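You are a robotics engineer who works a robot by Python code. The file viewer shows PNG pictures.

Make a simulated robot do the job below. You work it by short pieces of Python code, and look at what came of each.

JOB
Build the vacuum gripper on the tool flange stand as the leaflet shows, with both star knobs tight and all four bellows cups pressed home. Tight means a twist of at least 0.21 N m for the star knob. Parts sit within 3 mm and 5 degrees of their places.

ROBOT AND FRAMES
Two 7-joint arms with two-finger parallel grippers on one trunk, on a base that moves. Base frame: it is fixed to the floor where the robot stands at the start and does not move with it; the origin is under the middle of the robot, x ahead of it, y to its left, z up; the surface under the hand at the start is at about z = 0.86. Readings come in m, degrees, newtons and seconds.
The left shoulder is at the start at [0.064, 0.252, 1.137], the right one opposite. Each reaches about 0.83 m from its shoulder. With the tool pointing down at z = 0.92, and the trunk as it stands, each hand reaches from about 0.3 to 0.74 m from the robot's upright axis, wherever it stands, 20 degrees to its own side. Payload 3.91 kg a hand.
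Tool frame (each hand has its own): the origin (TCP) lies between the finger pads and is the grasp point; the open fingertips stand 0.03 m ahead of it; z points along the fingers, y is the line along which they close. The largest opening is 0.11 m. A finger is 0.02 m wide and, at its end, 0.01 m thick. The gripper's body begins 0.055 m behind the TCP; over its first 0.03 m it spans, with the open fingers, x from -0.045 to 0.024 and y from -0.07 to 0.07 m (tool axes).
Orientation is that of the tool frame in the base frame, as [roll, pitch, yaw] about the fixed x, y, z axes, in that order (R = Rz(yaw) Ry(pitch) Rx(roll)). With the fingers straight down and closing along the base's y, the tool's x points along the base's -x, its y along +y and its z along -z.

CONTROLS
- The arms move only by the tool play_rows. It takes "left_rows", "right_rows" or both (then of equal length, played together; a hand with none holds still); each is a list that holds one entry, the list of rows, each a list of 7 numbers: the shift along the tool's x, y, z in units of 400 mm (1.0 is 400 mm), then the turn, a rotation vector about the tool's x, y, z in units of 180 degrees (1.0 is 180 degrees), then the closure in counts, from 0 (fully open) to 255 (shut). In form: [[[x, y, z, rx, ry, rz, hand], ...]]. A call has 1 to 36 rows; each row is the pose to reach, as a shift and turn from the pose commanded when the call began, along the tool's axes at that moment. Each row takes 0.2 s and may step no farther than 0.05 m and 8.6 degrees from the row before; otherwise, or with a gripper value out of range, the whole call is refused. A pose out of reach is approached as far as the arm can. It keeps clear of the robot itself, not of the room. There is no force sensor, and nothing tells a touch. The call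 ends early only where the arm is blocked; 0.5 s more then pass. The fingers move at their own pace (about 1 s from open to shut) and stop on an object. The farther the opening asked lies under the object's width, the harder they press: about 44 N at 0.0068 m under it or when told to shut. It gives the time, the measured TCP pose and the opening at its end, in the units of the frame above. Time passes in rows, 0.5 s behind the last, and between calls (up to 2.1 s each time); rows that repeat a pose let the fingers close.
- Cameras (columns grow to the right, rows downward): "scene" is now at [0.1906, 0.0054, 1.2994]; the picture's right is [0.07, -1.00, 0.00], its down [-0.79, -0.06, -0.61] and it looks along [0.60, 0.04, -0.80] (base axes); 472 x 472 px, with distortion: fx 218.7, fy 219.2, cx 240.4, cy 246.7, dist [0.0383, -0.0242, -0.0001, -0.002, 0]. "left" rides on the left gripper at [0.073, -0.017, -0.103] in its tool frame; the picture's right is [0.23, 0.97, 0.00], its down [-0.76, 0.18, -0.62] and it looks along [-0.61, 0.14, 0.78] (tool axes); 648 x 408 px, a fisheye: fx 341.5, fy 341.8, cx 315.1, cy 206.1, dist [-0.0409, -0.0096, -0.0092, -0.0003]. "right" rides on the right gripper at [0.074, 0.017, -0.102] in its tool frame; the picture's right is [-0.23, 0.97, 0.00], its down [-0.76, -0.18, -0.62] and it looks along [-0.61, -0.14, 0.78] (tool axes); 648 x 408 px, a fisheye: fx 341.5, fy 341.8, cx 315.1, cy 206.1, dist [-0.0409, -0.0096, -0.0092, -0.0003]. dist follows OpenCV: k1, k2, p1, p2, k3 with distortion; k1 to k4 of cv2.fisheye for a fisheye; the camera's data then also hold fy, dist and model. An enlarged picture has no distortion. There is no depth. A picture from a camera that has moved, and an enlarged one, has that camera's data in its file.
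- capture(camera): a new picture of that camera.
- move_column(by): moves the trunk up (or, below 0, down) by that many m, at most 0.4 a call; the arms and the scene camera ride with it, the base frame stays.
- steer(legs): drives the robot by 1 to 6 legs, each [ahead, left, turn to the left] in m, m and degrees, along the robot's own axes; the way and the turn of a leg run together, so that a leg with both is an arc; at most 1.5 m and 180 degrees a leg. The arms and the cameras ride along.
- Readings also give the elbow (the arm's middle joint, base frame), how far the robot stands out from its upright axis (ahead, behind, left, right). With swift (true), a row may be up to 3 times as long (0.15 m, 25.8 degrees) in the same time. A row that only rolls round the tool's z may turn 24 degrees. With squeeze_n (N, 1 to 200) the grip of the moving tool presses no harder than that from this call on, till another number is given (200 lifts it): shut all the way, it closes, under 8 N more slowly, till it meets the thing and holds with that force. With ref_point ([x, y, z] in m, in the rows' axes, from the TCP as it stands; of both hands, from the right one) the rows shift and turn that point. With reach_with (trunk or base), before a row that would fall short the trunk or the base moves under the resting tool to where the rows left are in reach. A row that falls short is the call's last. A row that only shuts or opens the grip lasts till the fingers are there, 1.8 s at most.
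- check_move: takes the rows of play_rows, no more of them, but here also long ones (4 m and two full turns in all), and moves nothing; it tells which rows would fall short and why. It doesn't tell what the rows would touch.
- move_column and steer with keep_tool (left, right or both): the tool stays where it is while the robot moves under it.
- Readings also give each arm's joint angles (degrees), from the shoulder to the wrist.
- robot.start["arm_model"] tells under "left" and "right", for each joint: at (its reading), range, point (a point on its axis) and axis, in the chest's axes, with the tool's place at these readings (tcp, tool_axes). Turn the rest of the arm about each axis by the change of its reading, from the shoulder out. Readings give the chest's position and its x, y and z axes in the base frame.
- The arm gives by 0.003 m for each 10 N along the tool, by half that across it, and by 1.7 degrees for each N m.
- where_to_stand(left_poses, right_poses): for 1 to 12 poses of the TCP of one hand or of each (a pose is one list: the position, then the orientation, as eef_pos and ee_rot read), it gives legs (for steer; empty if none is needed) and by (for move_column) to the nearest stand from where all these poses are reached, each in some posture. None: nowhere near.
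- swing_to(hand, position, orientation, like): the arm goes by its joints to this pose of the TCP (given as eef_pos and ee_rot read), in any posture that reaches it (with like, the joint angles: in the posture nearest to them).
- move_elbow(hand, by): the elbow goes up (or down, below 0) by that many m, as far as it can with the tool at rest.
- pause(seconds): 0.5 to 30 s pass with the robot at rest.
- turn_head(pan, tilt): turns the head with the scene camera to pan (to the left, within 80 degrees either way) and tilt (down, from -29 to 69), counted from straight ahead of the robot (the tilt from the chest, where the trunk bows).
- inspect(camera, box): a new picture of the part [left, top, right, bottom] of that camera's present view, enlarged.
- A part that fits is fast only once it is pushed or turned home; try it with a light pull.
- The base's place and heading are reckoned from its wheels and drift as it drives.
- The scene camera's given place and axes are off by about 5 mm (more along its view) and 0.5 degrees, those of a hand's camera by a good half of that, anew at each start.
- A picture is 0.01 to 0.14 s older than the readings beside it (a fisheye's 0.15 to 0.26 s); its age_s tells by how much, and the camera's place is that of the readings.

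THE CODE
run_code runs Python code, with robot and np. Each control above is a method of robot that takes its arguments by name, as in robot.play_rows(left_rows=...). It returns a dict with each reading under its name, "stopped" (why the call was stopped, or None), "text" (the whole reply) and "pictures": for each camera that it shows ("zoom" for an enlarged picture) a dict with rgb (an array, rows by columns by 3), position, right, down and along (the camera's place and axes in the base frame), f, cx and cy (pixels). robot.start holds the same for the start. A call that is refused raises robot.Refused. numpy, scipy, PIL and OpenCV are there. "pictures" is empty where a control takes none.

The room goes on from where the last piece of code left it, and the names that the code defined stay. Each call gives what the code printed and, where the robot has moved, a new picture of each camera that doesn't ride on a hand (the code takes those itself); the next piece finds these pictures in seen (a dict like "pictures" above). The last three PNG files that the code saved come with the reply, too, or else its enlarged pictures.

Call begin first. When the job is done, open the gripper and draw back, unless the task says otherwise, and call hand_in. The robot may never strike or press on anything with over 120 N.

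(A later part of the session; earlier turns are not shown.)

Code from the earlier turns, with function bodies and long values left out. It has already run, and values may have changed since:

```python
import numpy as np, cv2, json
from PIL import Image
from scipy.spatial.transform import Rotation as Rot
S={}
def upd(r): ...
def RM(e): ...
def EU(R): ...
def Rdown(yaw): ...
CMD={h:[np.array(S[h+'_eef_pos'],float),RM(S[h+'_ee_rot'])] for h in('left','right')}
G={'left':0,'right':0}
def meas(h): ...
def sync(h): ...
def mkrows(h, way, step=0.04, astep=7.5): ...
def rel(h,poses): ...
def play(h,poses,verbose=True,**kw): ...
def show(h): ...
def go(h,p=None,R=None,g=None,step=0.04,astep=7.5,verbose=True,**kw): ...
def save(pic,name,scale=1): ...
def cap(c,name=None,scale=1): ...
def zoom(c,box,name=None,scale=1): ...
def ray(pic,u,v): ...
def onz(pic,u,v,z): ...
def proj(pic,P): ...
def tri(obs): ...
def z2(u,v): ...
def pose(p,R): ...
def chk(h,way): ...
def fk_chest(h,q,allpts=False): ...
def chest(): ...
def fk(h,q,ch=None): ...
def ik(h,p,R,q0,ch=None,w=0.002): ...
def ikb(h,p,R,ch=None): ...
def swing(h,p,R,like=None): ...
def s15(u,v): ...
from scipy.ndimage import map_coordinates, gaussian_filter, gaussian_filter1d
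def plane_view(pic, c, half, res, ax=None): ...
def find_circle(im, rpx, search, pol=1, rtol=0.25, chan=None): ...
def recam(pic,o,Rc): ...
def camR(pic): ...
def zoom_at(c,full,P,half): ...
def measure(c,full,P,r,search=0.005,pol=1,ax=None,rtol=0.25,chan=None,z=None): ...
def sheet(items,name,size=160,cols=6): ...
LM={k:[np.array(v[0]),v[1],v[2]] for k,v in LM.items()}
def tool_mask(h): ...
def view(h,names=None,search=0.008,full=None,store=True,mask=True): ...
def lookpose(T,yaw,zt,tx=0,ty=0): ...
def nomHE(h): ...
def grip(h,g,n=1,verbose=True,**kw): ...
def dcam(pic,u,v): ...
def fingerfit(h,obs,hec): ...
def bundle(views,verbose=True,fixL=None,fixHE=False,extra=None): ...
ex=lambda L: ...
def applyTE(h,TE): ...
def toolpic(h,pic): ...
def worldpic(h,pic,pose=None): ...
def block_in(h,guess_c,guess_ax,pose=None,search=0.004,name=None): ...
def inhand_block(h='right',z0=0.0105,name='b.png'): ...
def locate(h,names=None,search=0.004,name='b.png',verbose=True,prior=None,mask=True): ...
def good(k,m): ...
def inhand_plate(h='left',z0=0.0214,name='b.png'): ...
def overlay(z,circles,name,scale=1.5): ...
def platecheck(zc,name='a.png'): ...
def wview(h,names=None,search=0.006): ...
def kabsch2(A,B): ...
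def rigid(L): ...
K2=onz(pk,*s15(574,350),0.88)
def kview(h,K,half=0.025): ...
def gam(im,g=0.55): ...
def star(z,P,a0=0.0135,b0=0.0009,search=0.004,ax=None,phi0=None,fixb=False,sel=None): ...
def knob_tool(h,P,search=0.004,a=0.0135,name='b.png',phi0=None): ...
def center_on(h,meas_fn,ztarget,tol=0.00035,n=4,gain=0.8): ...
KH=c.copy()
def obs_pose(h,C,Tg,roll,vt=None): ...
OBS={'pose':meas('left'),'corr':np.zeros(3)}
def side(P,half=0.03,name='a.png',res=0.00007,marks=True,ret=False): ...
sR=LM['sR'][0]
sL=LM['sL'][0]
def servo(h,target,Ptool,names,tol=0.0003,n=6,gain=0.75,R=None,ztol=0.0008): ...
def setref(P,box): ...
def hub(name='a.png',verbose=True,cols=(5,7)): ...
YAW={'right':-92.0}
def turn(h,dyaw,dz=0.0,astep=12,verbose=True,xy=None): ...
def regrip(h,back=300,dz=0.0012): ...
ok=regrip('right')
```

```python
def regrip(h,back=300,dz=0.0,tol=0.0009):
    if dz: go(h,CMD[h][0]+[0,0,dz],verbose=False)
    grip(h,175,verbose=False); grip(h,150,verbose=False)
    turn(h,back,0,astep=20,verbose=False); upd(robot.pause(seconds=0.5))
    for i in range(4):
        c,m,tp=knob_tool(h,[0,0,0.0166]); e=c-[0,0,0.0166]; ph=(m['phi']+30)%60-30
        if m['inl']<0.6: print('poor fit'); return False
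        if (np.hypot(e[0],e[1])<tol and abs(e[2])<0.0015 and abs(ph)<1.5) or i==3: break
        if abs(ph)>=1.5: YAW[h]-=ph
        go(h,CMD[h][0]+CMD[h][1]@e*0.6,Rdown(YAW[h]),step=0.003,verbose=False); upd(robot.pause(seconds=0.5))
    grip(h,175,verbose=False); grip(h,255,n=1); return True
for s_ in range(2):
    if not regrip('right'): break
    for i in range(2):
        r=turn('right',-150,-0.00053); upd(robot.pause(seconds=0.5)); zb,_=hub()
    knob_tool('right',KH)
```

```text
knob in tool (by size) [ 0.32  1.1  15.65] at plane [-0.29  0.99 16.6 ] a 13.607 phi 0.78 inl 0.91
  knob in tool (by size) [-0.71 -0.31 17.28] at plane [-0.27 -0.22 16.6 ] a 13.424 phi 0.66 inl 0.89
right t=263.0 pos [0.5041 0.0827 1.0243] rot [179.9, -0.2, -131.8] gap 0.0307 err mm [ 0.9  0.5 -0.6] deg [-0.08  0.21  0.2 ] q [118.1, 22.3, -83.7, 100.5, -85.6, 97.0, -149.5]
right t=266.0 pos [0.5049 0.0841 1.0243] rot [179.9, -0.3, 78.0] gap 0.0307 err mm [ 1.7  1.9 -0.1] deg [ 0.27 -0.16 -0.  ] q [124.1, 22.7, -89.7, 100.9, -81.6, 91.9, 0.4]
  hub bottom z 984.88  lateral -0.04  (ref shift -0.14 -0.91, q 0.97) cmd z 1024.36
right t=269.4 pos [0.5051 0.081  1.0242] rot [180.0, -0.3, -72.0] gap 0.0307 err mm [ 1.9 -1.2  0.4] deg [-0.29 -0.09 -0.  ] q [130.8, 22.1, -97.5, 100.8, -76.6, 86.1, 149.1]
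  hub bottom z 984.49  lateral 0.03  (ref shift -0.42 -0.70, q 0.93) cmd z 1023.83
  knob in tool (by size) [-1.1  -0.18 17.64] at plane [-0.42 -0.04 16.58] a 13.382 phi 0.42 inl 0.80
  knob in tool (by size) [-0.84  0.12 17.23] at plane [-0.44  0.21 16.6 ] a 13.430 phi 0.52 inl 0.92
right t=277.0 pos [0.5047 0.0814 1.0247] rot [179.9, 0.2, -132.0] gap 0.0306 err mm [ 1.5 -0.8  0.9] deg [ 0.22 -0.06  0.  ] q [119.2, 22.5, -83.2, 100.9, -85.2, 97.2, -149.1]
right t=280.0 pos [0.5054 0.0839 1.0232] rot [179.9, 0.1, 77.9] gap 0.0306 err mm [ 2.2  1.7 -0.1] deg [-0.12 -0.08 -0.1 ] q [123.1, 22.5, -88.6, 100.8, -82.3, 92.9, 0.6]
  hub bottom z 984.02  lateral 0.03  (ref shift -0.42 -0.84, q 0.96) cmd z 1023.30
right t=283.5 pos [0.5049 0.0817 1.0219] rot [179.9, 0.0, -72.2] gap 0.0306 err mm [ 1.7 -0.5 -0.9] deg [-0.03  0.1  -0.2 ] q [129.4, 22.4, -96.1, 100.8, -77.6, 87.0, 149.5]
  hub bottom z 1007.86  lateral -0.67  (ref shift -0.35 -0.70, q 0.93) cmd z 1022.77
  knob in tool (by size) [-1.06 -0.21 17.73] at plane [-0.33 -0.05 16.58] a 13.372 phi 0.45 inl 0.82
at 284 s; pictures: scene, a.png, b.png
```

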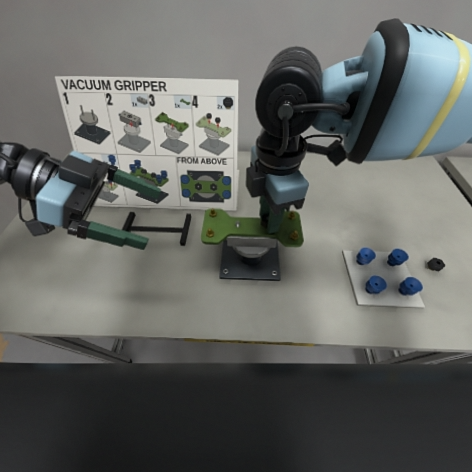

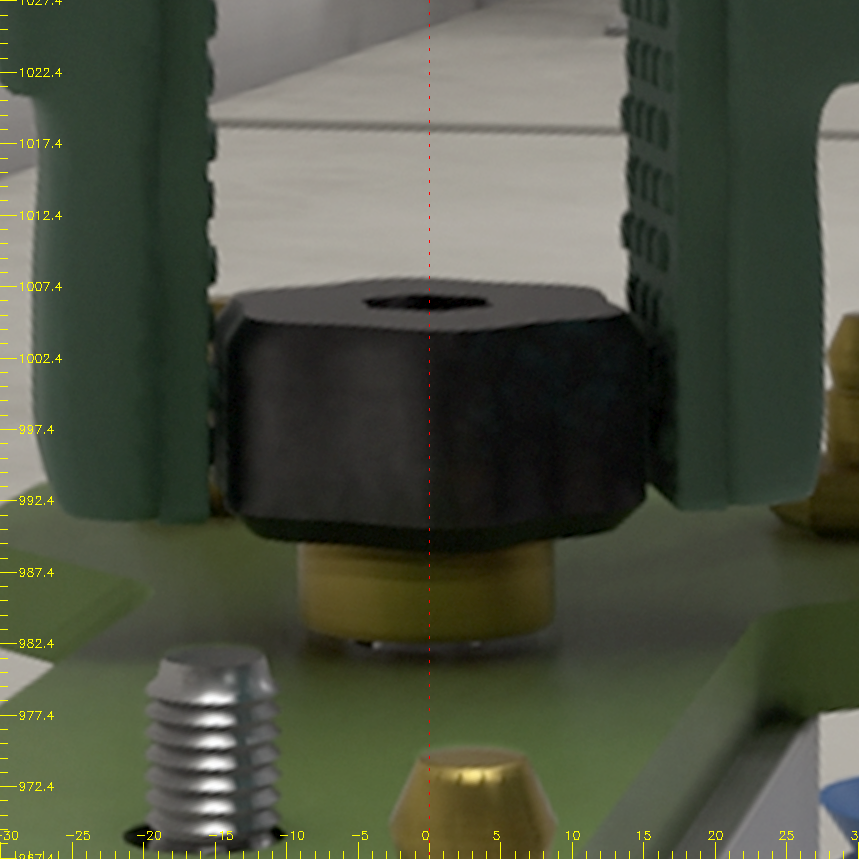

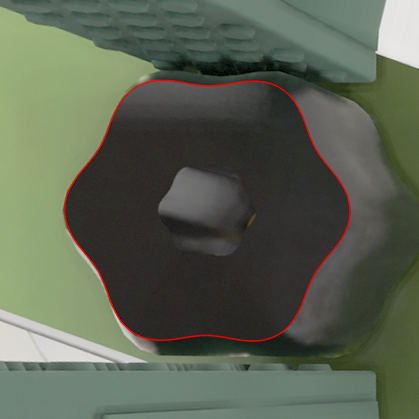

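```python
def yawlag(h): return np.degrees(Rot.from_matrix(meas(h)[1]@CMD[h][1].T).as_rotvec()[2])
def kphi(h):
    tp=toolpic(h,cap(h)); z=zoom_at(h,tp,[0,0,0.017],0.022); m=star(z,np.array([0,0,0.017]),0.0135,0.0009,0.003); Image.fromarray(m['vis']).save('b.png'); return (m['phi']+30)%60-30,m['inl']
def light_run(h,first=0,step=30,until=-252):
    ph0,_=kphi(h); print('phi0',ph0)
    while YAW[h]>until+1:
        d=max(-(first or step),until-YAW[h]); first=0
        r=turn(h,d,d/360*0.00125,verbose=False); ph,inl=kphi(h)
        print('yaw %.0f lag %.2f phi %.2f inl %.2f gap %.4f'%(YAW[h],yawlag(h),ph,inl,S[h+'_finger_gap']))
        if abs(ph-ph0)>1.5 or r['stopped'] or yawlag(h)>0.8: return True
    return False
def regrip_light(h,back=300,N=12):
    grip(h,175,verbose=False); grip(h,150,verbose=False)
    turn(h,back,0,astep=20,verbose=False); upd(robot.pause(seconds=0.5))
    for i in range(4):
        c,m,tp=knob_tool(h,[0,0,0.0166]); e=c-[0,0,0.0166]; ph=(m['phi']+30)%60-30
        if (np.hypot(e[0],e[1])<0.0009 and abs(e[2])<0.0015 and abs(ph)<1.5) or i==3: break
        if abs(ph)>=1.5: YAW[h]-=ph
        go(h,CMD[h][0]+CMD[h][1]@e*0.6,Rdown(YAW[h]),step=0.003,verbose=False); upd(robot.pause(seconds=0.5))
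    grip(h,175,verbose=False); grip(h,255,n=2,squeeze_n=N)
CMD_xy=np.array([0.5040,0.0820]); 
regrip_light('right')
seated=light_run('right',first=120); print(seated); sv=side(sR+[0,0,0.005])
```

```text
knob in tool (by size) [-0.31 -0.09 16.85] at plane [-0.15 -0.05 16.6 ] a 13.472 phi 0.70 inl 0.90
right t=291.2 pos [0.5052 0.0825 1.022 ] rot [180.0, 0.2, -132.2] gap 0.031 err mm [ 2.   0.3 -0.8] deg [ 0.15 -0.13 -0.2 ] q [118.6, 22.5, -83.6, 101.0, -85.7, 96.8, -149.0]
phi0 0.6854717032698403
yaw -72 lag -0.20 phi 0.10 inl 0.76 gap 0.0310
yaw -102 lag -0.00 phi 0.18 inl 0.76 gap 0.0310
yaw -132 lag -0.10 phi 0.16 inl 0.86 gap 0.0310
yaw -162 lag -0.10 phi 0.14 inl 0.71 gap 0.0310
yaw -192 lag -0.20 phi 0.19 inl 0.69 gap 0.0310
yaw -222 lag -0.10 phi 0.11 inl 0.74 gap 0.0310
yaw -252 lag -0.00 phi 0.04 inl 0.78 gap 0.0310
False
at 299 s; pictures: scene, b.png, a.png
```

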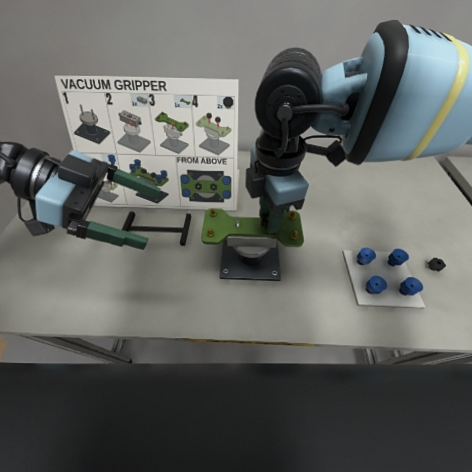

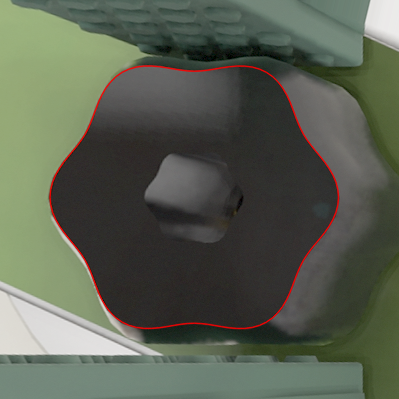

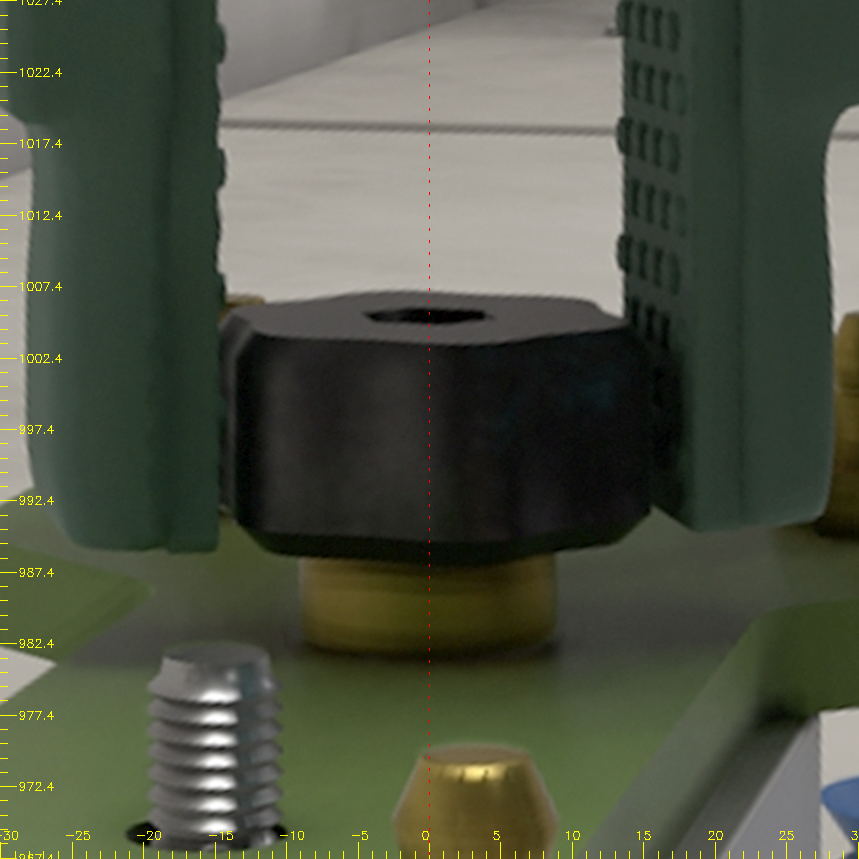

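```python
regrip_light('right')
seated=light_run('right',step=10); print(seated); sv=side(sR+[0,0,0.005])
```

```text
knob in tool (by size) [-0.43 -0.22 16.98] at plane [-0.19 -0.17 16.6 ] a 13.458 phi 0.76 inl 0.93
right t=306.7 pos [0.5052 0.0822 1.0203] rot [-179.9, 0.1, -131.8] gap 0.0314 err mm [ 2.  -0.  -1.4] deg [ 0.01 -0.14  0.2 ] q [119.9, 22.5, -83.9, 101.2, -85.0, 96.7, -149.1]
phi0 0.7343365395343469
yaw 38 lag 0.20 phi 0.78 inl 0.85 gap 0.0314
yaw 28 lag 0.10 phi 0.69 inl 0.83 gap 0.0314
yaw 18 lag -0.00 phi 0.76 inl 0.82 gap 0.0314
yaw 8 lag -0.00 phi 0.77 inl 0.92 gap 0.0314
yaw -2 lag 0.10 phi 0.73 inl 0.91 gap 0.0314
yaw -12 lag -0.00 phi 0.71 inl 0.93 gap 0.0314
yaw -22 lag 0.30 phi 0.65 inl 0.89 gap 0.0314
yaw -32 lag 0.20 phi 0.60 inl 0.88 gap 0.0314
yaw -42 lag 0.40 phi 0.63 inl 0.88 gap 0.0314
yaw -52 lag 0.30 phi -1.57 inl 0.41 gap 0.0314
True
at 313 s; pictures: scene, b.png, a.png
```

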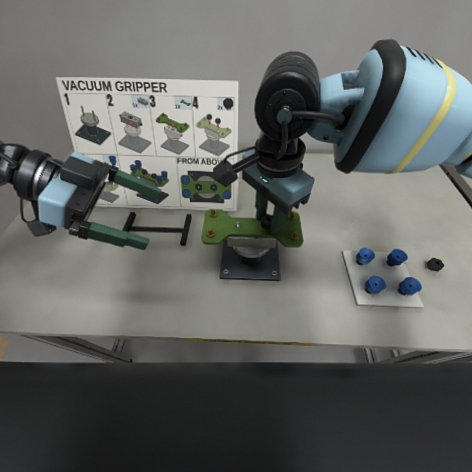

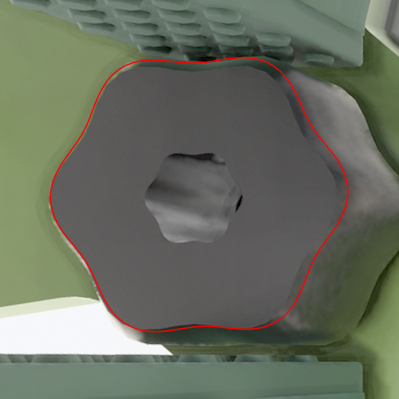

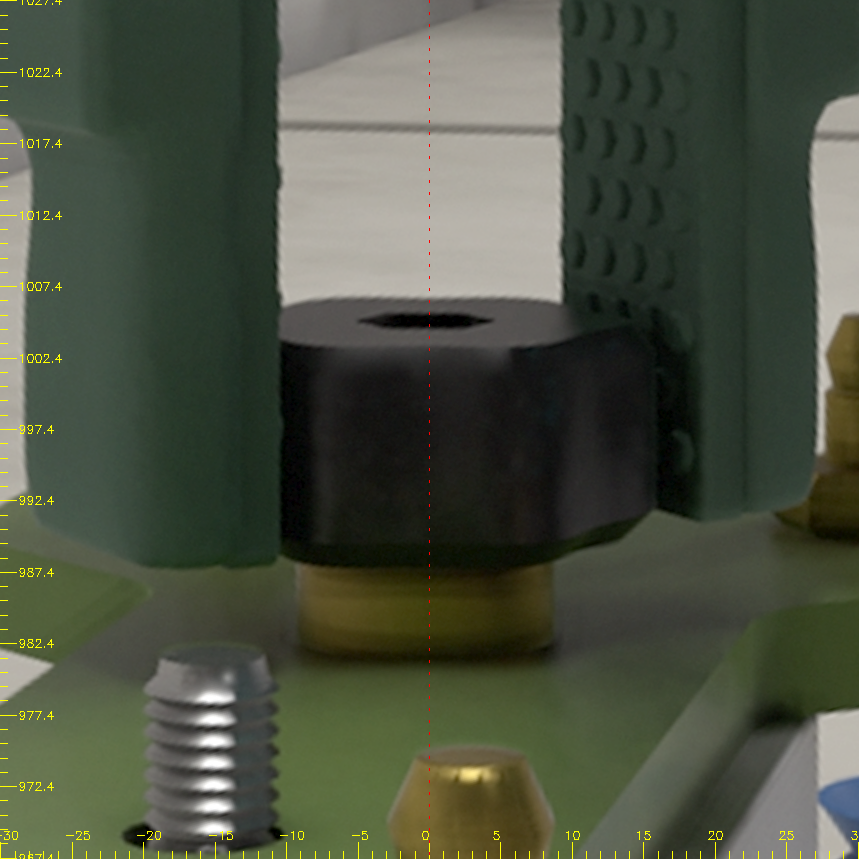

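```python
def kphi(h):
    tp=toolpic(h,cap(h)); z=zoom_at(h,tp,[0,0,0.017],0.022); m=star(z,np.array([0,0,0.017]),0.0135,0.0009,0.003)
    if m['inl']<0.65:
        m2=star(z,np.array([0,0,0.017]),0.0046,0.0003,0.002)
        if m2['inl']>m['inl']: m=m2
    Image.fromarray(m['vis']).save('b.png'); return (m['phi']+30)%60-30,m['inl']
def steps(h,step,n,ph0,lagmax=0.9,slip=2.0):
    for i in range(n):
        r=turn(h,-step,-step/360*0.00125*0,verbose=False); upd(robot.pause(seconds=0.5)); ph,inl=kphi(h)
        print('yaw %.0f lag %.2f phi %.2f inl %.2f gap %.4f j7 %.1f'%(YAW[h],yawlag(h),ph,inl,S[h+'_finger_gap'],S[h+'_joint angles'][6]))
        if (abs(ph-ph0)>slip and inl>0.6) or r['stopped'] or yawlag(h)>lagmax: break
print(kphi('right'))
steps('right',6,10,0.65); sv=side(sR+[0,0,0.005])
```

```text
(np.float64(-0.5554878465177495), np.float64(0.7916666666666666))
yaw -58 lag -0.00 phi -6.18 inl 0.77 gap 0.0312 j7 -43.5
at 314 s; pictures: scene, b.png, a.png
```

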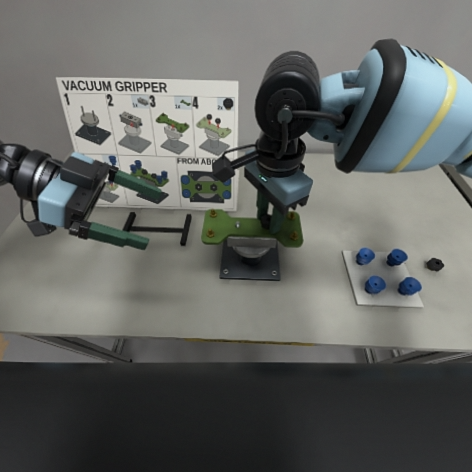

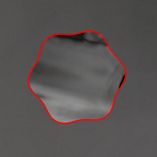

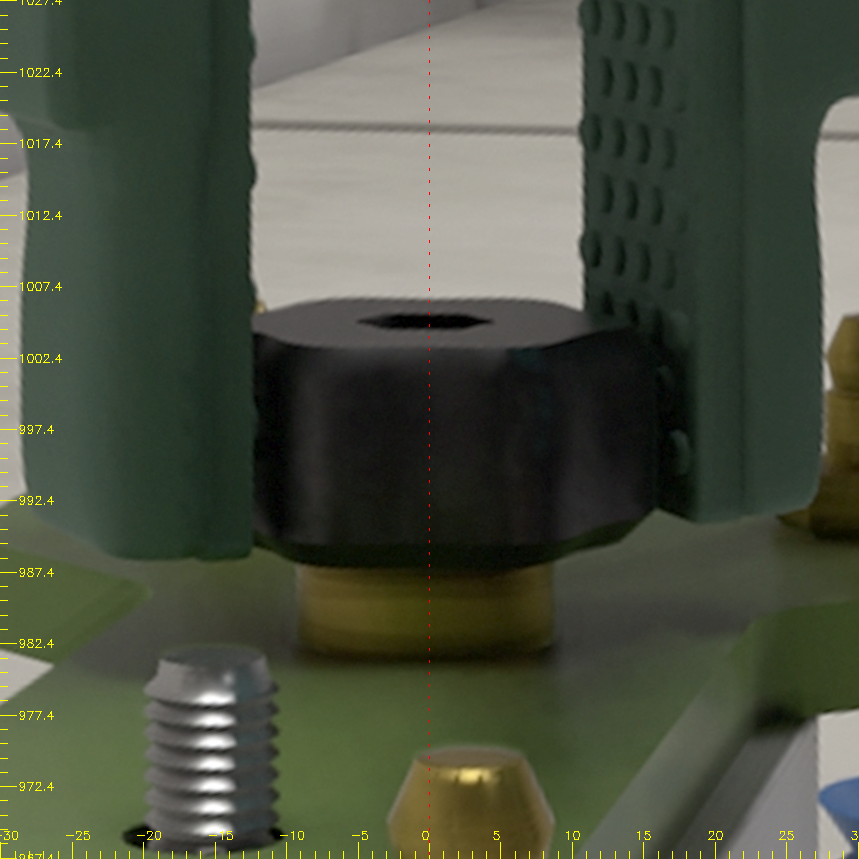

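```python
grip('right',255,n=3,squeeze_n=30); upd(robot.pause(seconds=0.5))
ph0,_=kphi('right'); print(ph0,yawlag('right'))
steps('right',2,12,ph0,lagmax=1.1,slip=3.0); sv=side(sR+[0,0,0.005])
```

```text
right t=314.3 pos [0.5054 0.0823 1.0203] rot [-179.8, 0.1, 122.0] gap 0.0308 err mm [ 2.2  0.1 -1.1] deg [-0.19  0.12 -0.  ] q [120.9, 22.4, -86.7, 100.7, -83.9, 94.6, -43.5]
-5.871670614144833 -0.00017453292520826883
yaw -60 lag 0.10 phi -6.56 inl 0.71 gap 0.0308 j7 -41.7
yaw -62 lag 0.40 phi -5.92 inl 0.75 gap 0.0308 j7 -39.8
yaw -64 lag 0.20 phi -5.95 inl 0.78 gap 0.0308 j7 -37.7
yaw -66 lag 0.30 phi -6.00 inl 0.79 gap 0.0308 j7 -35.9
yaw -68 lag 0.30 phi -6.00 inl 0.76 gap 0.0308 j7 -34.0
yaw -70 lag 0.10 phi -6.40 inl 0.75 gap 0.0308 j7 -31.7
yaw -72 lag 0.40 phi -6.41 inl 0.78 gap 0.0308 j7 -29.8
yaw -74 lag 0.60 phi -6.73 inl 0.82 gap 0.0308 j7 -28.1
yaw -76 lag 0.20 phi -8.01 inl 0.84 gap 0.0307 j7 -25.8
yaw -78 lag 0.60 phi -9.25 inl 0.87 gap 0.0302 j7 -24.0
at 324 s; pictures: scene, b.png, a.png
```

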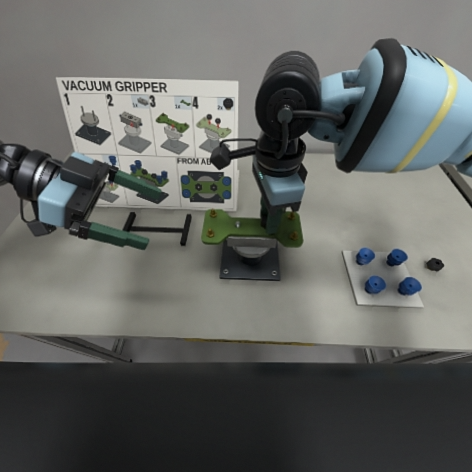

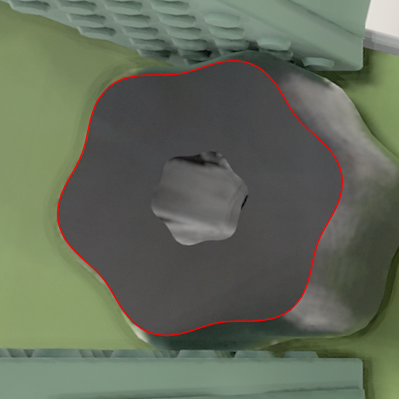

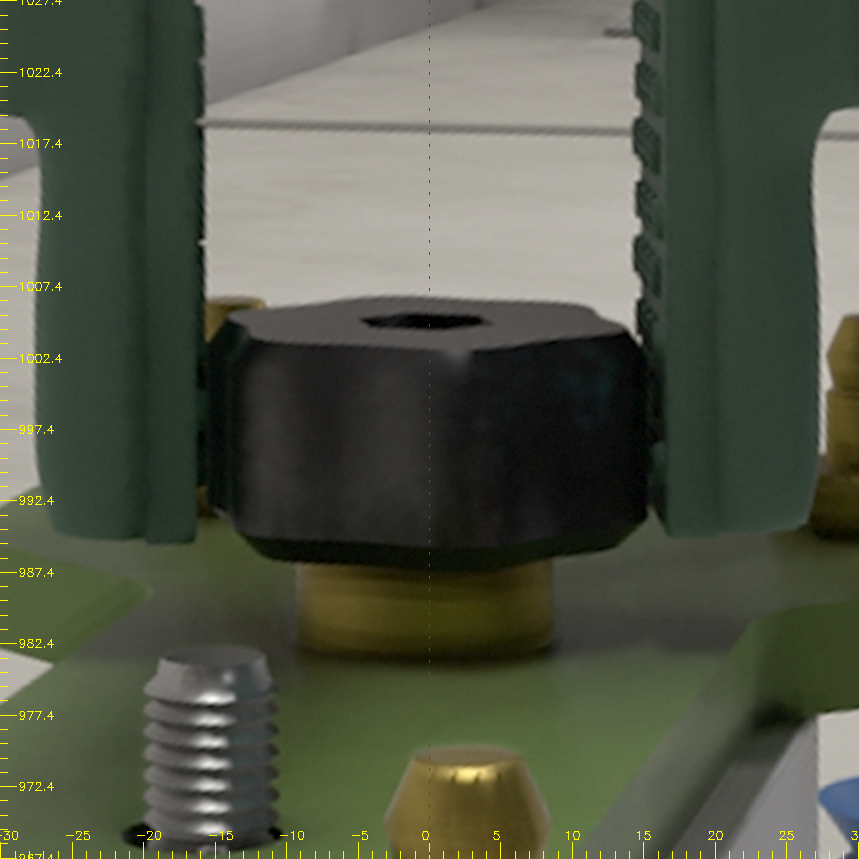

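```python
grip('right',255,n=3,squeeze_n=200); upd(robot.pause(seconds=0.5))
ph0,_=kphi('right'); print(ph0,yawlag('right'))
steps('right',2,12,ph0,lagmax=1.2,slip=3.0)
def visyaw(h,names):
    p,R,V=locate(h,names,mask=False,name=None); return np.degrees(Rot.from_matrix(R@CMD[h][1].T).as_rotvec()[2]),V
y1,V1=visyaw('right',['sL','b_fr','b_nr','b_nl','b_fl']); j1=S['right_joint angles']
```

```text
right t=325.0 pos [0.5054 0.0822 1.0203] rot [-179.8, 0.0, 102.2] gap 0.0302 err mm [ 2.2 -0.  -1.1] deg [-0.04  0.2   0.2 ] q [121.1, 22.5, -87.0, 100.7, -83.7, 94.3, -23.7]
-9.248721180770588 0.09982534015091489
yaw -80 lag 0.30 phi -9.36 inl 0.86 gap 0.0302 j7 -21.8
yaw -82 lag 0.30 phi -10.70 inl 0.88 gap 0.0299 j7 -19.8
yaw -84 lag 0.50 phi -12.05 inl 0.89 gap 0.0299 j7 -17.9
yaw -86 lag 0.20 phi -13.91 inl 0.84 gap 0.0296 j7 -15.8
 vis [0.5046 0.0818 1.021 ] vis-cmd mm [ 1.36 -0.41 -0.36] deg [-0.03  0.04  0.18] sd [0.2  0.12 0.83] ['sL', 'b_fr'] maxres 0.7
at 329 s; pictures: scene, b.png
```

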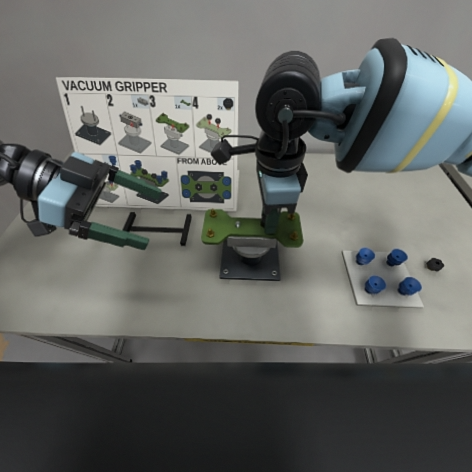

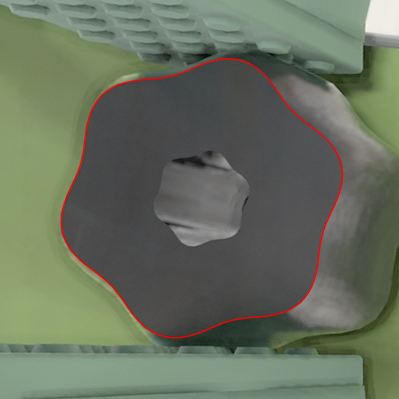

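```python
grip('right',175,verbose=False); grip('right',160); upd(robot.pause(seconds=0.5))
y2,V2=visyaw('right',['sL','b_fr','b_nr']); ph,_=kphi('right'); print('spring-back',y1-y2,'phi',ph,j1,S['right_joint angles'])
turn('right',-(30+ph),0,xy=[0.5040,0.0821]); upd(robot.pause(seconds=0.5))
knob_tool('right',[0,0,0.0166]); y0,_=visyaw('right',['sL','b_fr','b_nr'])
grip('right',180,verbose=False); grip('right',255,n=2); upd(robot.pause(seconds=0.5))
knob_tool('right',[0,0,0.0166]); y0,_=visyaw('right',['sL','b_fr','b_nr'])
```

```text
right t=331.2 pos [0.5055 0.0821 1.0204] rot [-179.8, 0.1, 94.2] gap 0.0408 err mm [ 2.3 -0.1 -1. ] deg [-0.11  0.19  0.2 ] q [121.2, 22.5, -87.2, 100.7, -83.6, 94.1, -15.8]
 vis [0.5047 0.0818 1.021 ] vis-cmd mm [ 1.47 -0.42 -0.4 ] deg [-0.04  0.06  0.16] sd [0.2  0.12 0.83] ['sL', 'b_fr'] maxres 0.7
spring-back 0.01990790401517281 phi -13.982011437242377 [121.2, 22.5, -87.2, 100.7, -83.6, 94.1, -15.8] [121.2, 22.5, -87.1, 100.7, -83.6, 94.1, -15.8]
right t=332.5 pos [0.5027 0.0813 1.0206] rot [179.8, 0.2, 78.0] gap 0.0408 err mm [-0.5 -0.9 -0.8] deg [-0.24 -0.15  0.02] q [124.8, 22.8, -89.2, 101.4, -81.5, 92.6, 1.0]
  knob in tool (by size) [ 0.48  0.92 16.88] at plane [ 0.66  0.95 16.6 ] a 13.469 phi 29.85 inl 0.92
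 vis [0.5036 0.0816 1.021 ] vis-cmd mm [ 0.39 -0.6  -0.42] deg [-0.14 -0.11  0.07] sd [0.25 0.09 0.73] ['sL', 'b_fr'] maxres 0.6
right t=334.4 pos [0.5038 0.0816 1.0208] rot [179.6, 0.2, 77.9] gap 0.0267 err mm [ 0.6 -0.6 -0.6] deg [-0.28 -0.35 -0.08] q [124.8, 22.7, -89.2, 101.4, -81.7, 92.6, 0.8]
  knob in tool (by size) [ 0.4  -0.09 16.78] at plane [ 0.51 -0.07 16.6 ] a 13.480 phi 29.72 inl 0.75
 vis [0.5045 0.0815 1.0209] vis-cmd mm [ 1.27 -0.72 -0.46] deg [-0.12 -0.27 -0.01] sd [0.26 0.09 0.74] ['sL', 'b_fr'] maxres 1.1
at 335 s; pictures: scene, b.png
```

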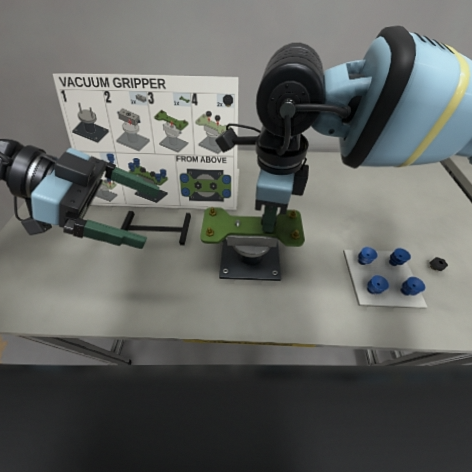

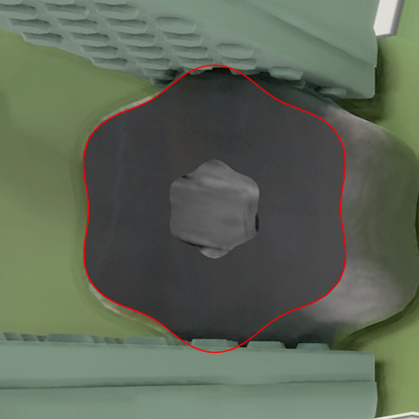

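```python
def tighten(h,names,step=2,n=12,lagmax=0.85):
    hist=[]
    for i in range(n):
        r=turn(h,-step,0,verbose=False); l0=yawlag(h); upd(robot.pause(seconds=0.5)); l1=yawlag(h)
        p,R,V=locate(h,names,mask=False,name=None,verbose=False); lv=np.degrees(Rot.from_matrix(R@CMD[h][1].T).as_rotvec()[2]); ph,inl=kphi(h); hist.append(lv)
        print('yaw %.1f lag %.2f %.2f vis %.2f phi %.2f inl %.2f gap %.4f j7 %.1f'%(YAW[h],l0,l1,lv,ph%60,inl,S[h+'_finger_gap'],S[h+'_joint angles'][6]))
        if r['stopped'] or (len(hist)>1 and np.mean(hist[-2:])>lagmax) or lv>lagmax+0.3 or (abs(ph%60-30)>4 and inl>0.6): break
tighten('right',['sL','b_fr'])
sv=side(sR+[0,0,0.005])
```

```text
yaw -104.0 lag 0.72 0.42 vis 0.37 phi 29.73 inl 0.76 gap 0.0267 j7 2.4
yaw -106.0 lag 1.02 0.62 vis 0.51 phi 29.70 inl 0.74 gap 0.0267 j7 4.1
yaw -108.0 lag 0.52 0.32 vis 0.29 phi 29.73 inl 0.75 gap 0.0267 j7 6.4
yaw -110.0 lag 0.62 0.52 vis 0.43 phi 29.71 inl 0.76 gap 0.0267 j7 8.2
yaw -112.0 lag 0.52 0.32 vis 0.25 phi 29.54 inl 0.78 gap 0.0267 j7 10.4
yaw -114.0 lag 0.92 0.52 vis 0.38 phi 29.57 inl 0.76 gap 0.0267 j7 12.2
yaw -116.0 lag 0.82 0.72 vis 0.56 phi 29.54 inl 0.77 gap 0.0267 j7 14.1
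yaw -118.0 lag 0.62 0.42 vis 0.31 phi 29.55 inl 0.77 gap 0.0267 j7 16.4
yaw -120.0 lag 1.02 0.52 vis 0.43 phi 29.51 inl 0.76 gap 0.0267 j7 18.1
yaw -122.0 lag 0.42 0.32 vis 0.24 phi 29.56 inl 0.72 gap 0.0267 j7 20.4
yaw -124.0 lag 0.92 0.52 vis 0.41 phi 29.53 inl 0.73 gap 0.0267 j7 22.2
yaw -126.0 lag 0.62 0.32 vis 0.22 phi 29.57 inl 0.72 gap 0.0267 j7 24.3
at 347 s; pictures: scene, b.png, a.png
```

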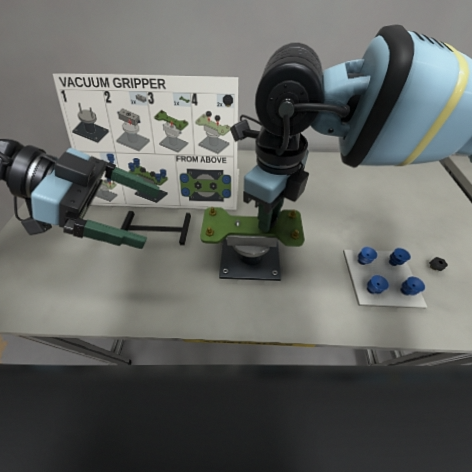

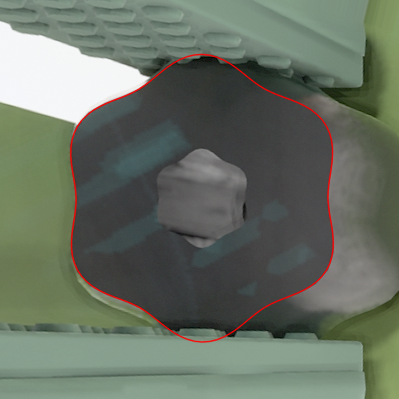

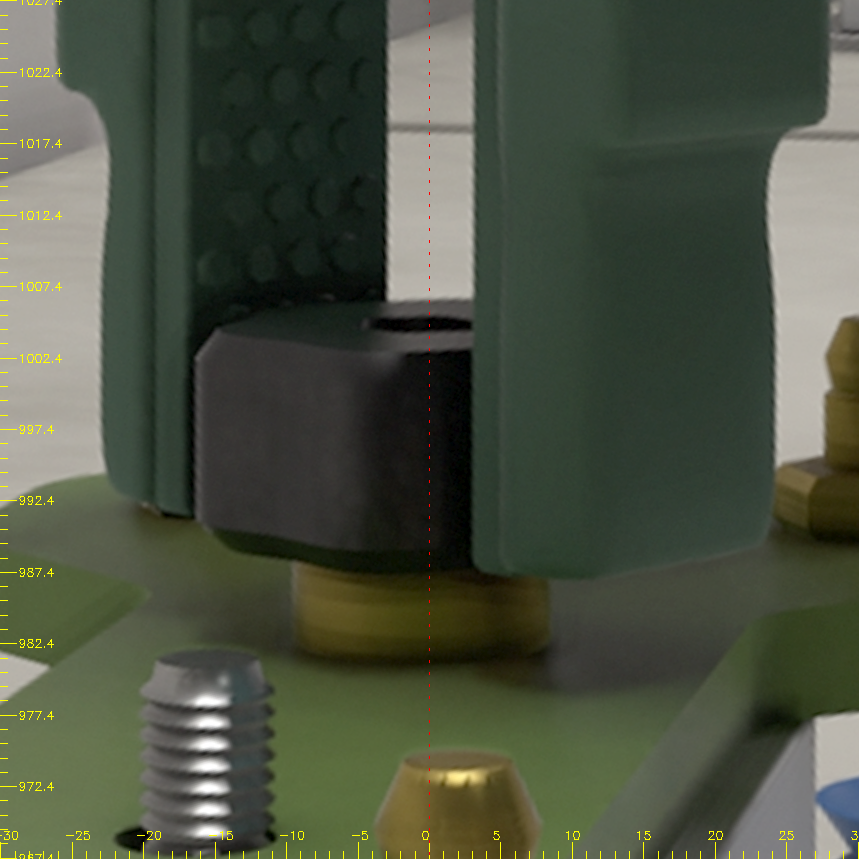

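```python
for i in range(3):
    upd(robot.pause(seconds=1)); print(yawlag('right'),S['right_joint angles'][6])
y1,_=visyaw('right',['sL','b_fr'])
grip('right',180,verbose=False); grip('right',155); upd(robot.pause(seconds=0.5)); y2,_=visyaw('right',['sL','b_fr']); print(y1,y2)
turn('right',20,0,verbose=False); turn('right',-4,0,verbose=False)
for i in range(8):
    turn('right',-2,0,verbose=False); l0=yawlag('right'); j0=S['right_joint angles'][6]; upd(robot.pause(seconds=0.5)); print(YAW['right'],'%.2f %.2f'%(l0,yawlag('right')),j0,S['right_joint angles'][6])
print(kphi('right'))
```

```text
0.21824980878610994 24.4
0.21824980878610994 24.4
0.11833711943856585 24.4
 vis [0.5042 0.0816 1.0208] vis-cmd mm [ 1.   -0.69 -0.58] deg [-0.19 -0.18  0.07] sd [0.32 0.11 0.56] ['sL', 'b_fr'] maxres 0.8
right t=351.6 pos [0.5057 0.0822 1.0222] rot [180.0, -0.1, 54.3] gap 0.0427 err mm [ 2.5 -0.   0.8] deg [ 0.08 -0.06  0.32] q [125.2, 22.7, -89.7, 101.1, -81.1, 91.9, 24.4]
 vis [0.5044 0.0825 1.0214] vis-cmd mm [1.23 0.28 0.01] deg [ 0.18 -0.09  0.29] sd [0.32 0.11 0.56] ['sL', 'b_fr'] maxres 1.2
0.0713047217134473 0.28928125488935885
-112.01798856275762 0.02 0.02 10.6 10.6
-114.01798856275762 0.02 0.02 12.6 12.6
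-116.01798856275762 0.12 0.12 14.5 14.5
-118.01798856275762 0.12 0.12 16.5 16.5
-120.01798856275762 0.02 0.02 18.5 18.5
-122.01798856275762 0.12 0.12 20.3 20.3
-124.01798856275762 0.12 0.12 22.4 22.4
-126.01798856275762 0.02 0.02 24.4 24.4
(np.float64(29.66612959436108), np.float64(0.825))
at 361 s; pictures: scene, b.png
```

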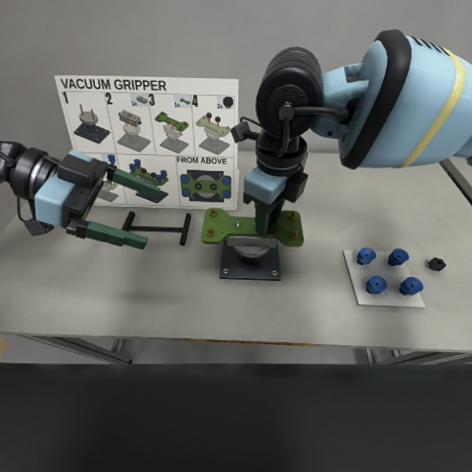

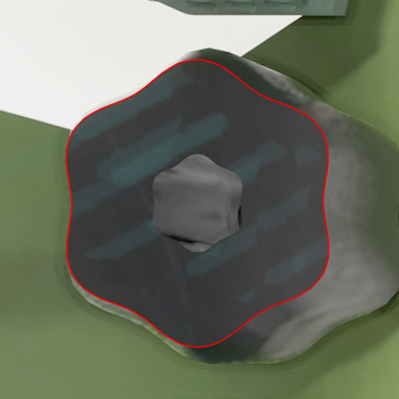

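```python
go('right',[0.504,0.082,1.075],Rdown(YAW['right']),step=0.012)
sv=side(sR+[0,0,0.005],name='c.png')
go('right',[0.49,-0.10,1.075],Rdown(-90),g=135)
go('right',[0.481,-0.29,0.98],Rdown(-70),step=0.03)
pic,z=kview('right',K2); save(pic,'a.png',1.5)
m=star(z,K2*[1,1,0]+[0,0,0.881],search=0.006); print({k:v for k,v in m.items() if k!='vis'}); Image.fromarray(m['vis']).save('b.png')
```

```text
right t=362.6 pos [0.5059 0.0838 1.0741] rot [179.9, -0.1, 54.0] gap 0.0427 err mm [ 1.9  1.8 -0.9] deg [ 0.02 -0.14  0.02] q [128.6, 21.9, -86.1, 98.4, -76.9, 96.6, 23.5]
right t=364.1 pos [ 0.4902 -0.0976  1.073 ] rot [-179.9, -0.2, 90.1] gap 0.0517 err mm [ 0.2  2.4 -2. ] deg [0.2 0.1 0.1] q [126.3, 51.1, -82.1, 111.9, -77.5, 102.1, -27.5]
right t=366.2 pos [ 0.4824 -0.29    0.9823] rot [-179.8, -0.1, 109.9] gap 0.0517 err mm [1.4 0.  2.3] deg [ 0.03  0.22 -0.1 ] q [115.7, 76.3, -85.1, 108.1, -88.4, 94.4, -78.2]
{'P': array([ 0.4816, -0.3208,  0.881 ]), 'a': np.float64(0.013554856498934214), 'b': np.float64(0.0008996004434881782), 'phi': np.float64(4.485914381256698), 'inl': np.float64(0.8)}
at 367 s; pictures: scene, c.png, a.png, b.png
```

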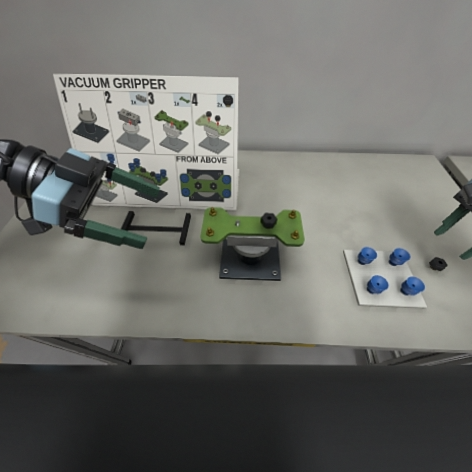

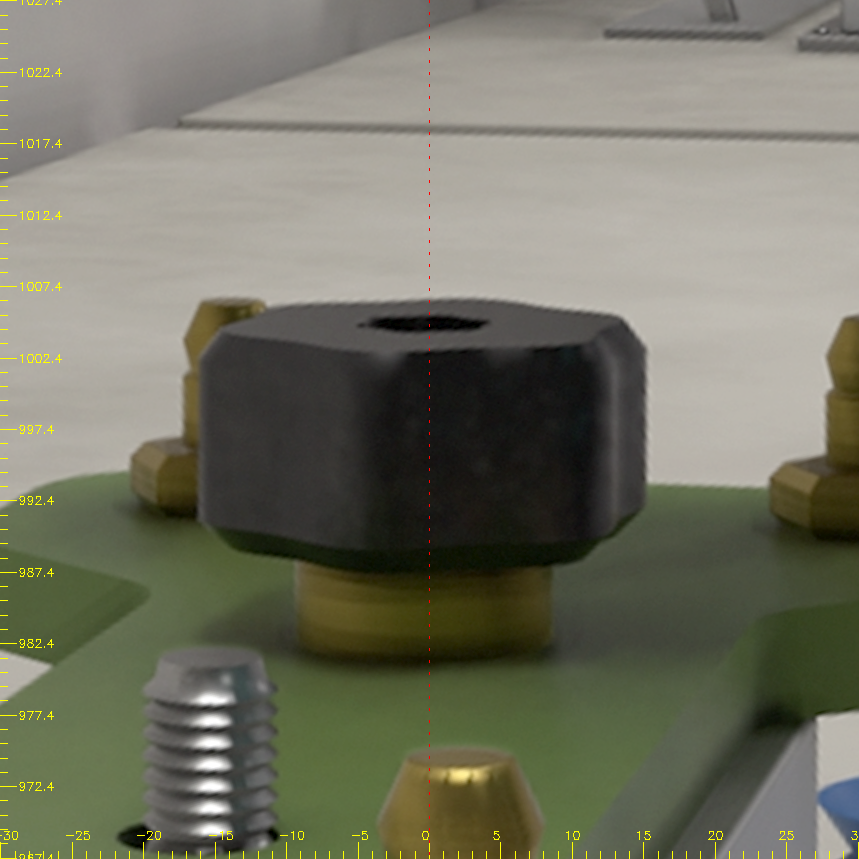

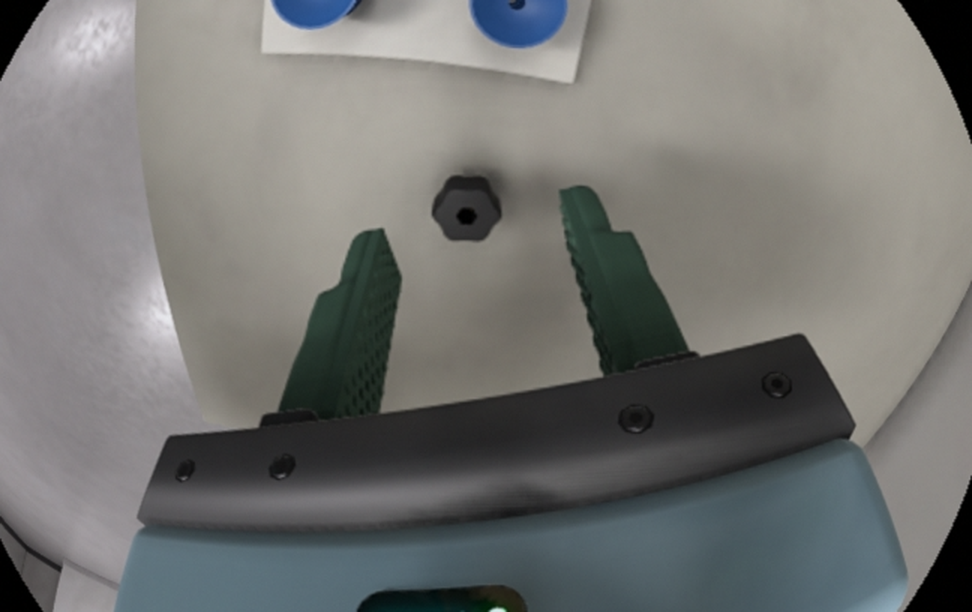

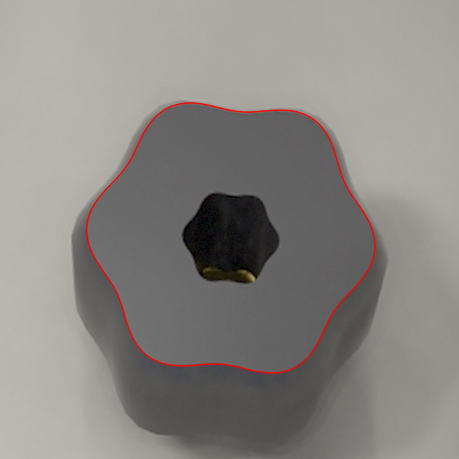

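```python
K2=m['P'].copy(); Rk=Rdown(-85.5); YAW['right']=-85.5
go('right',[K2[0],K2[1],0.945],Rk,step=0.015)
go('right',[K2[0],K2[1],0.922],Rk,step=0.008); upd(robot.pause(seconds=0.7))
c,m,tp=knob_tool('right',[0,0,0.041])
if m['inl']>0.7 and np.hypot(c[0],c[1])<0.004:
    go('right',CMD['right'][0]+Rk@((c-[0,0,0.0175])*[0.5,0.5,1]),Rk,step=0.004); upd(robot.pause(seconds=0.7))
    c=center_on('right',lambda:knob_tool('right',[0,0,0.017])[0],0.0168,tol=0.0004,gain=0.6,n=5); show('right')
    grip('right',175); grip('right',255,n=2)
    c,m,tp=knob_tool('right',[0,0,0.017])
    go('right',CMD['right'][0]+[0,0,0.03],step=0.006); upd(robot.pause(seconds=0.6))
    c,m,tp=knob_tool('right',[0,0,0.017])
save(tp,'a.png',1.5)
```

```text
right t=368.2 pos [ 0.4815 -0.3205  0.9441] rot [179.9, -0.1, 94.2] gap 0.0517 err mm [-0.1  0.3 -0.9] deg [ 0.11 -0.09 -0.3 ] q [111.2, 78.7, -86.6, 105.3, -91.1, 88.9, -67.8]
right t=369.2 pos [ 0.4831 -0.3206  0.9229] rot [179.9, -0.1, 94.3] gap 0.0517 err mm [1.5 0.2 0.9] deg [ 0.11 -0.09 -0.2 ] q [108.9, 78.5, -87.5, 105.0, -92.4, 86.0, -67.8]
  knob in tool (by size) [-0.75  0.29 41.2 ] at plane [-0.64  0.31 41.  ] a 13.481 phi 29.87 inl 0.80
right t=371.4 pos [ 0.4831 -0.3209  0.8981] rot [179.9, -0.1, 94.3] gap 0.0517 err mm [ 1.4  0.3 -0.2] deg [ 0.11 -0.09 -0.2 ] q [106.2, 77.9, -88.4, 104.2, -93.9, 82.6, -67.9]
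  knob in tool (by size) [-0.65 -0.81 17.51] at plane [-0.33 -0.74 17.  ] a 13.443 phi 29.88 inl 0.77
  knob in tool (by size) [-0.64 -0.8  16.49] at plane [-0.97 -0.87 17.  ] a 13.557 phi 29.87 inl 0.78
  knob in tool (by size) [-0.78  0.15 16.48] at plane [-1.11  0.08 17.  ] a 13.558 phi 29.88 inl 0.78
  knob in tool (by size) [ 0.35  0.28 17.5 ] at plane [ 0.66  0.35 17.  ] a 13.445 phi 29.89 inl 0.75
  knob in tool (by size) [ 0.29  0.25 16.48] at plane [-0.04  0.18 17.  ] a 13.558 phi 29.85 inl 0.75
right t=376.2 pos [ 0.4818 -0.3225  0.8971] rot [179.9, -0.1, 94.3] gap 0.0517 err mm [ 0.7 -0.3 -0.7] deg [ 0.11 -0.09 -0.2 ] q [106.1, 78.1, -88.4, 104.3, -93.9, 82.5, -68.0]
right t=376.8 pos [ 0.4818 -0.3225  0.8971] rot [179.9, -0.1, 94.3] gap 0.0345 err mm [ 0.7 -0.3 -0.7] deg [ 0.11 -0.09 -0.2 ] q [106.1, 78.1, -88.4, 104.3, -93.9, 82.5, -68.0]
right t=377.6 pos [ 0.4818 -0.3225  0.8971] rot [179.9, -0.1, 94.3] gap 0.0268 err mm [ 0.7 -0.3 -0.7] deg [ 0.11 -0.09 -0.2 ] q [106.1, 78.1, -88.4, 104.3, -93.9, 82.5, -68.0]
  knob in tool (by size) [ 0.45 -0.11 16.29] at plane [ 0.01 -0.21 17.  ] a 13.580 phi 29.90 inl 0.60
right t=379.1 pos [ 0.4815 -0.3234  0.9273] rot [179.9, -0.1, 94.3] gap 0.0268 err mm [ 0.4 -1.2 -0.5] deg [ 0.11 -0.09 -0.2 ] q [112.0, 78.6, -90.1, 104.7, -91.7, 86.2, -68.3]
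  knob in tool (by size) [ 0.42 -0.11 16.35] at plane [ 0.01 -0.2  17.  ] a 13.573 phi 29.89 inl 0.62
at 380 s; pictures: scene, b.png, a.png
```

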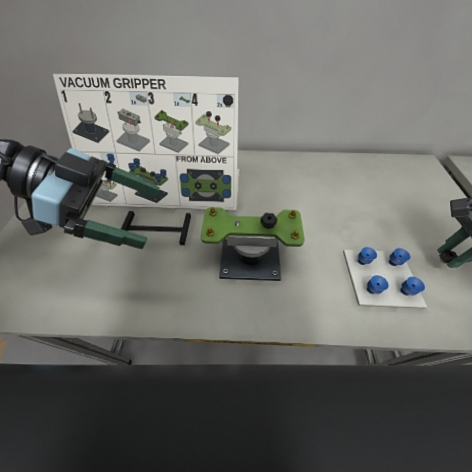

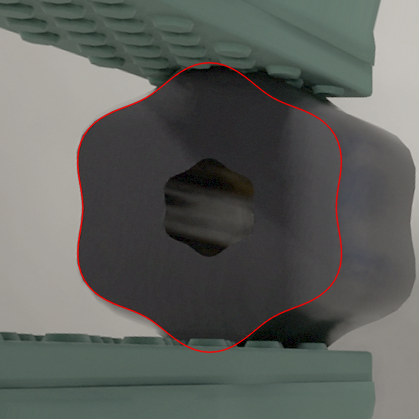

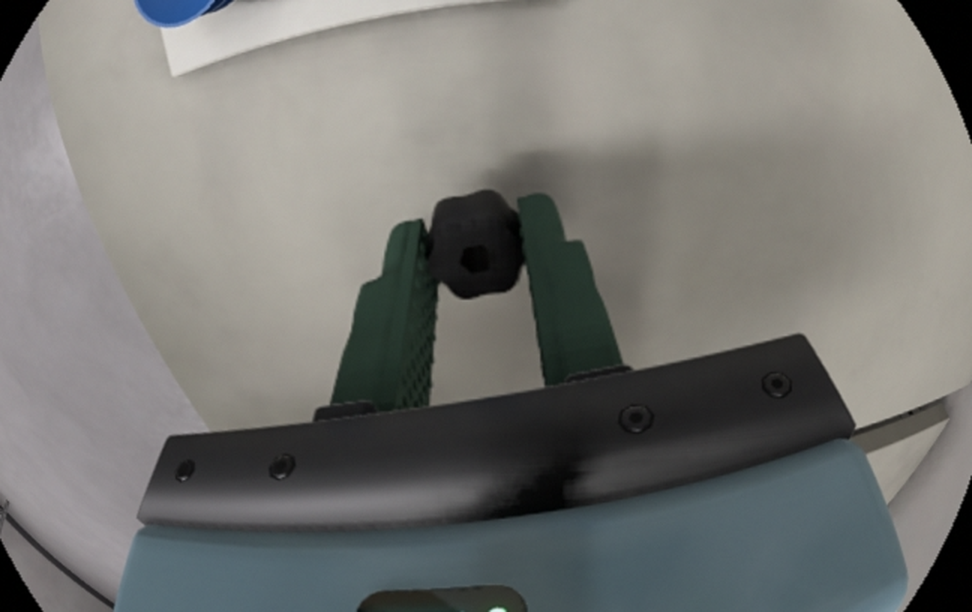

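```python
KH=np.array([0.0003,-0.0001,0.01645]); KB=KH+[0,0,0.022]
_measure=measure
def measure(c,full,P,r,search=0.005,pol=1,**kw):
    if pol!='star': return _measure(c,full,P,r,search,pol,**kw)
    z=zoom_at(c,full,P,0.022)
    if z is None: return None
    m=star(z,np.array(P),0.0135,0.0009,search); d=m['P']-full['position']; m.update(r=m['a'],dc=camR(full).T@d/np.linalg.norm(d)); return m
def good(k,m): return m['inl']>(0.62 if k[0] in 'bk' else 0.72) and abs(m['r']/LM[k][1]-1)<(0.14 if k[0]!='k' else 0.03)
LM['kR']=[np.array([sR[0],sR[1],1.0043]),0.0135,'star']
go('right',[0.485,-0.25,1.08],Rdown(-60),step=0.025)
go('right',[0.50,0.0,1.08],Rdown(0),step=0.03)
go('right',[sL[0],sL[1],1.075],Rdown(60),step=0.025); YAW['right']=60.
go('right',[sL[0],sL[1],1.040],step=0.008); upd(robot.pause(seconds=0.8))
p,R,V=locate('right',['kR','b_nr','b_nl','b_fr'],mask=False); save(V['pic'],'c.png',1.5); print((sL-(p+R@KB))*1e3)
sv=side(sL+[0,0,0.005])
```

```text
right t=381.5 pos [ 0.486  -0.2502  1.0798] rot [-179.9, 0.1, 120.1] gap 0.0268 err mm [ 1.  -0.2 -0.2] deg [-0.14  0.04  0.1 ] q [125.0, 69.5, -79.8, 107.2, -81.0, 106.9, -80.8]
right t=383.7 pos [0.5014 0.0024 1.079 ] rot [179.8, 0.1, -179.9] gap 0.0268 err mm [ 1.4  2.4 -1. ] deg [ 0.2 -0.1  0.1] q [125.7, 34.6, -80.0, 105.9, -77.9, 102.3, -106.9]
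right t=385.7 pos [0.5096 0.1434 1.0747] rot [-179.8, 0.2, -120.0] gap 0.0268 err mm [ 2.9  1.4 -0.3] deg [ 0.07 -0.27 -0.  ] q [125.1, 11.6, -81.6, 90.3, -81.0, 100.0, -160.1]
right t=387.2 pos [0.5076 0.143  1.0389] rot [-179.9, 0.2, -120.0] gap 0.0268 err mm [ 0.9  1.  -1.1] deg [ 0.12 -0.19 -0.  ] q [121.9, 12.2, -83.6, 92.1, -83.9, 97.3, -159.4]
 vis [0.508  0.142  1.0398] vis-cmd mm [ 1.25 -0.06 -0.19] deg [ 0.06 -0.17 -0.01] sd [0.44 0.56 1.15] ['b_nl'] maxres 0.7
[-1.2972  0.3321 -8.8729]
at 388 s; pictures: scene, b.png, c.png, a.png
```

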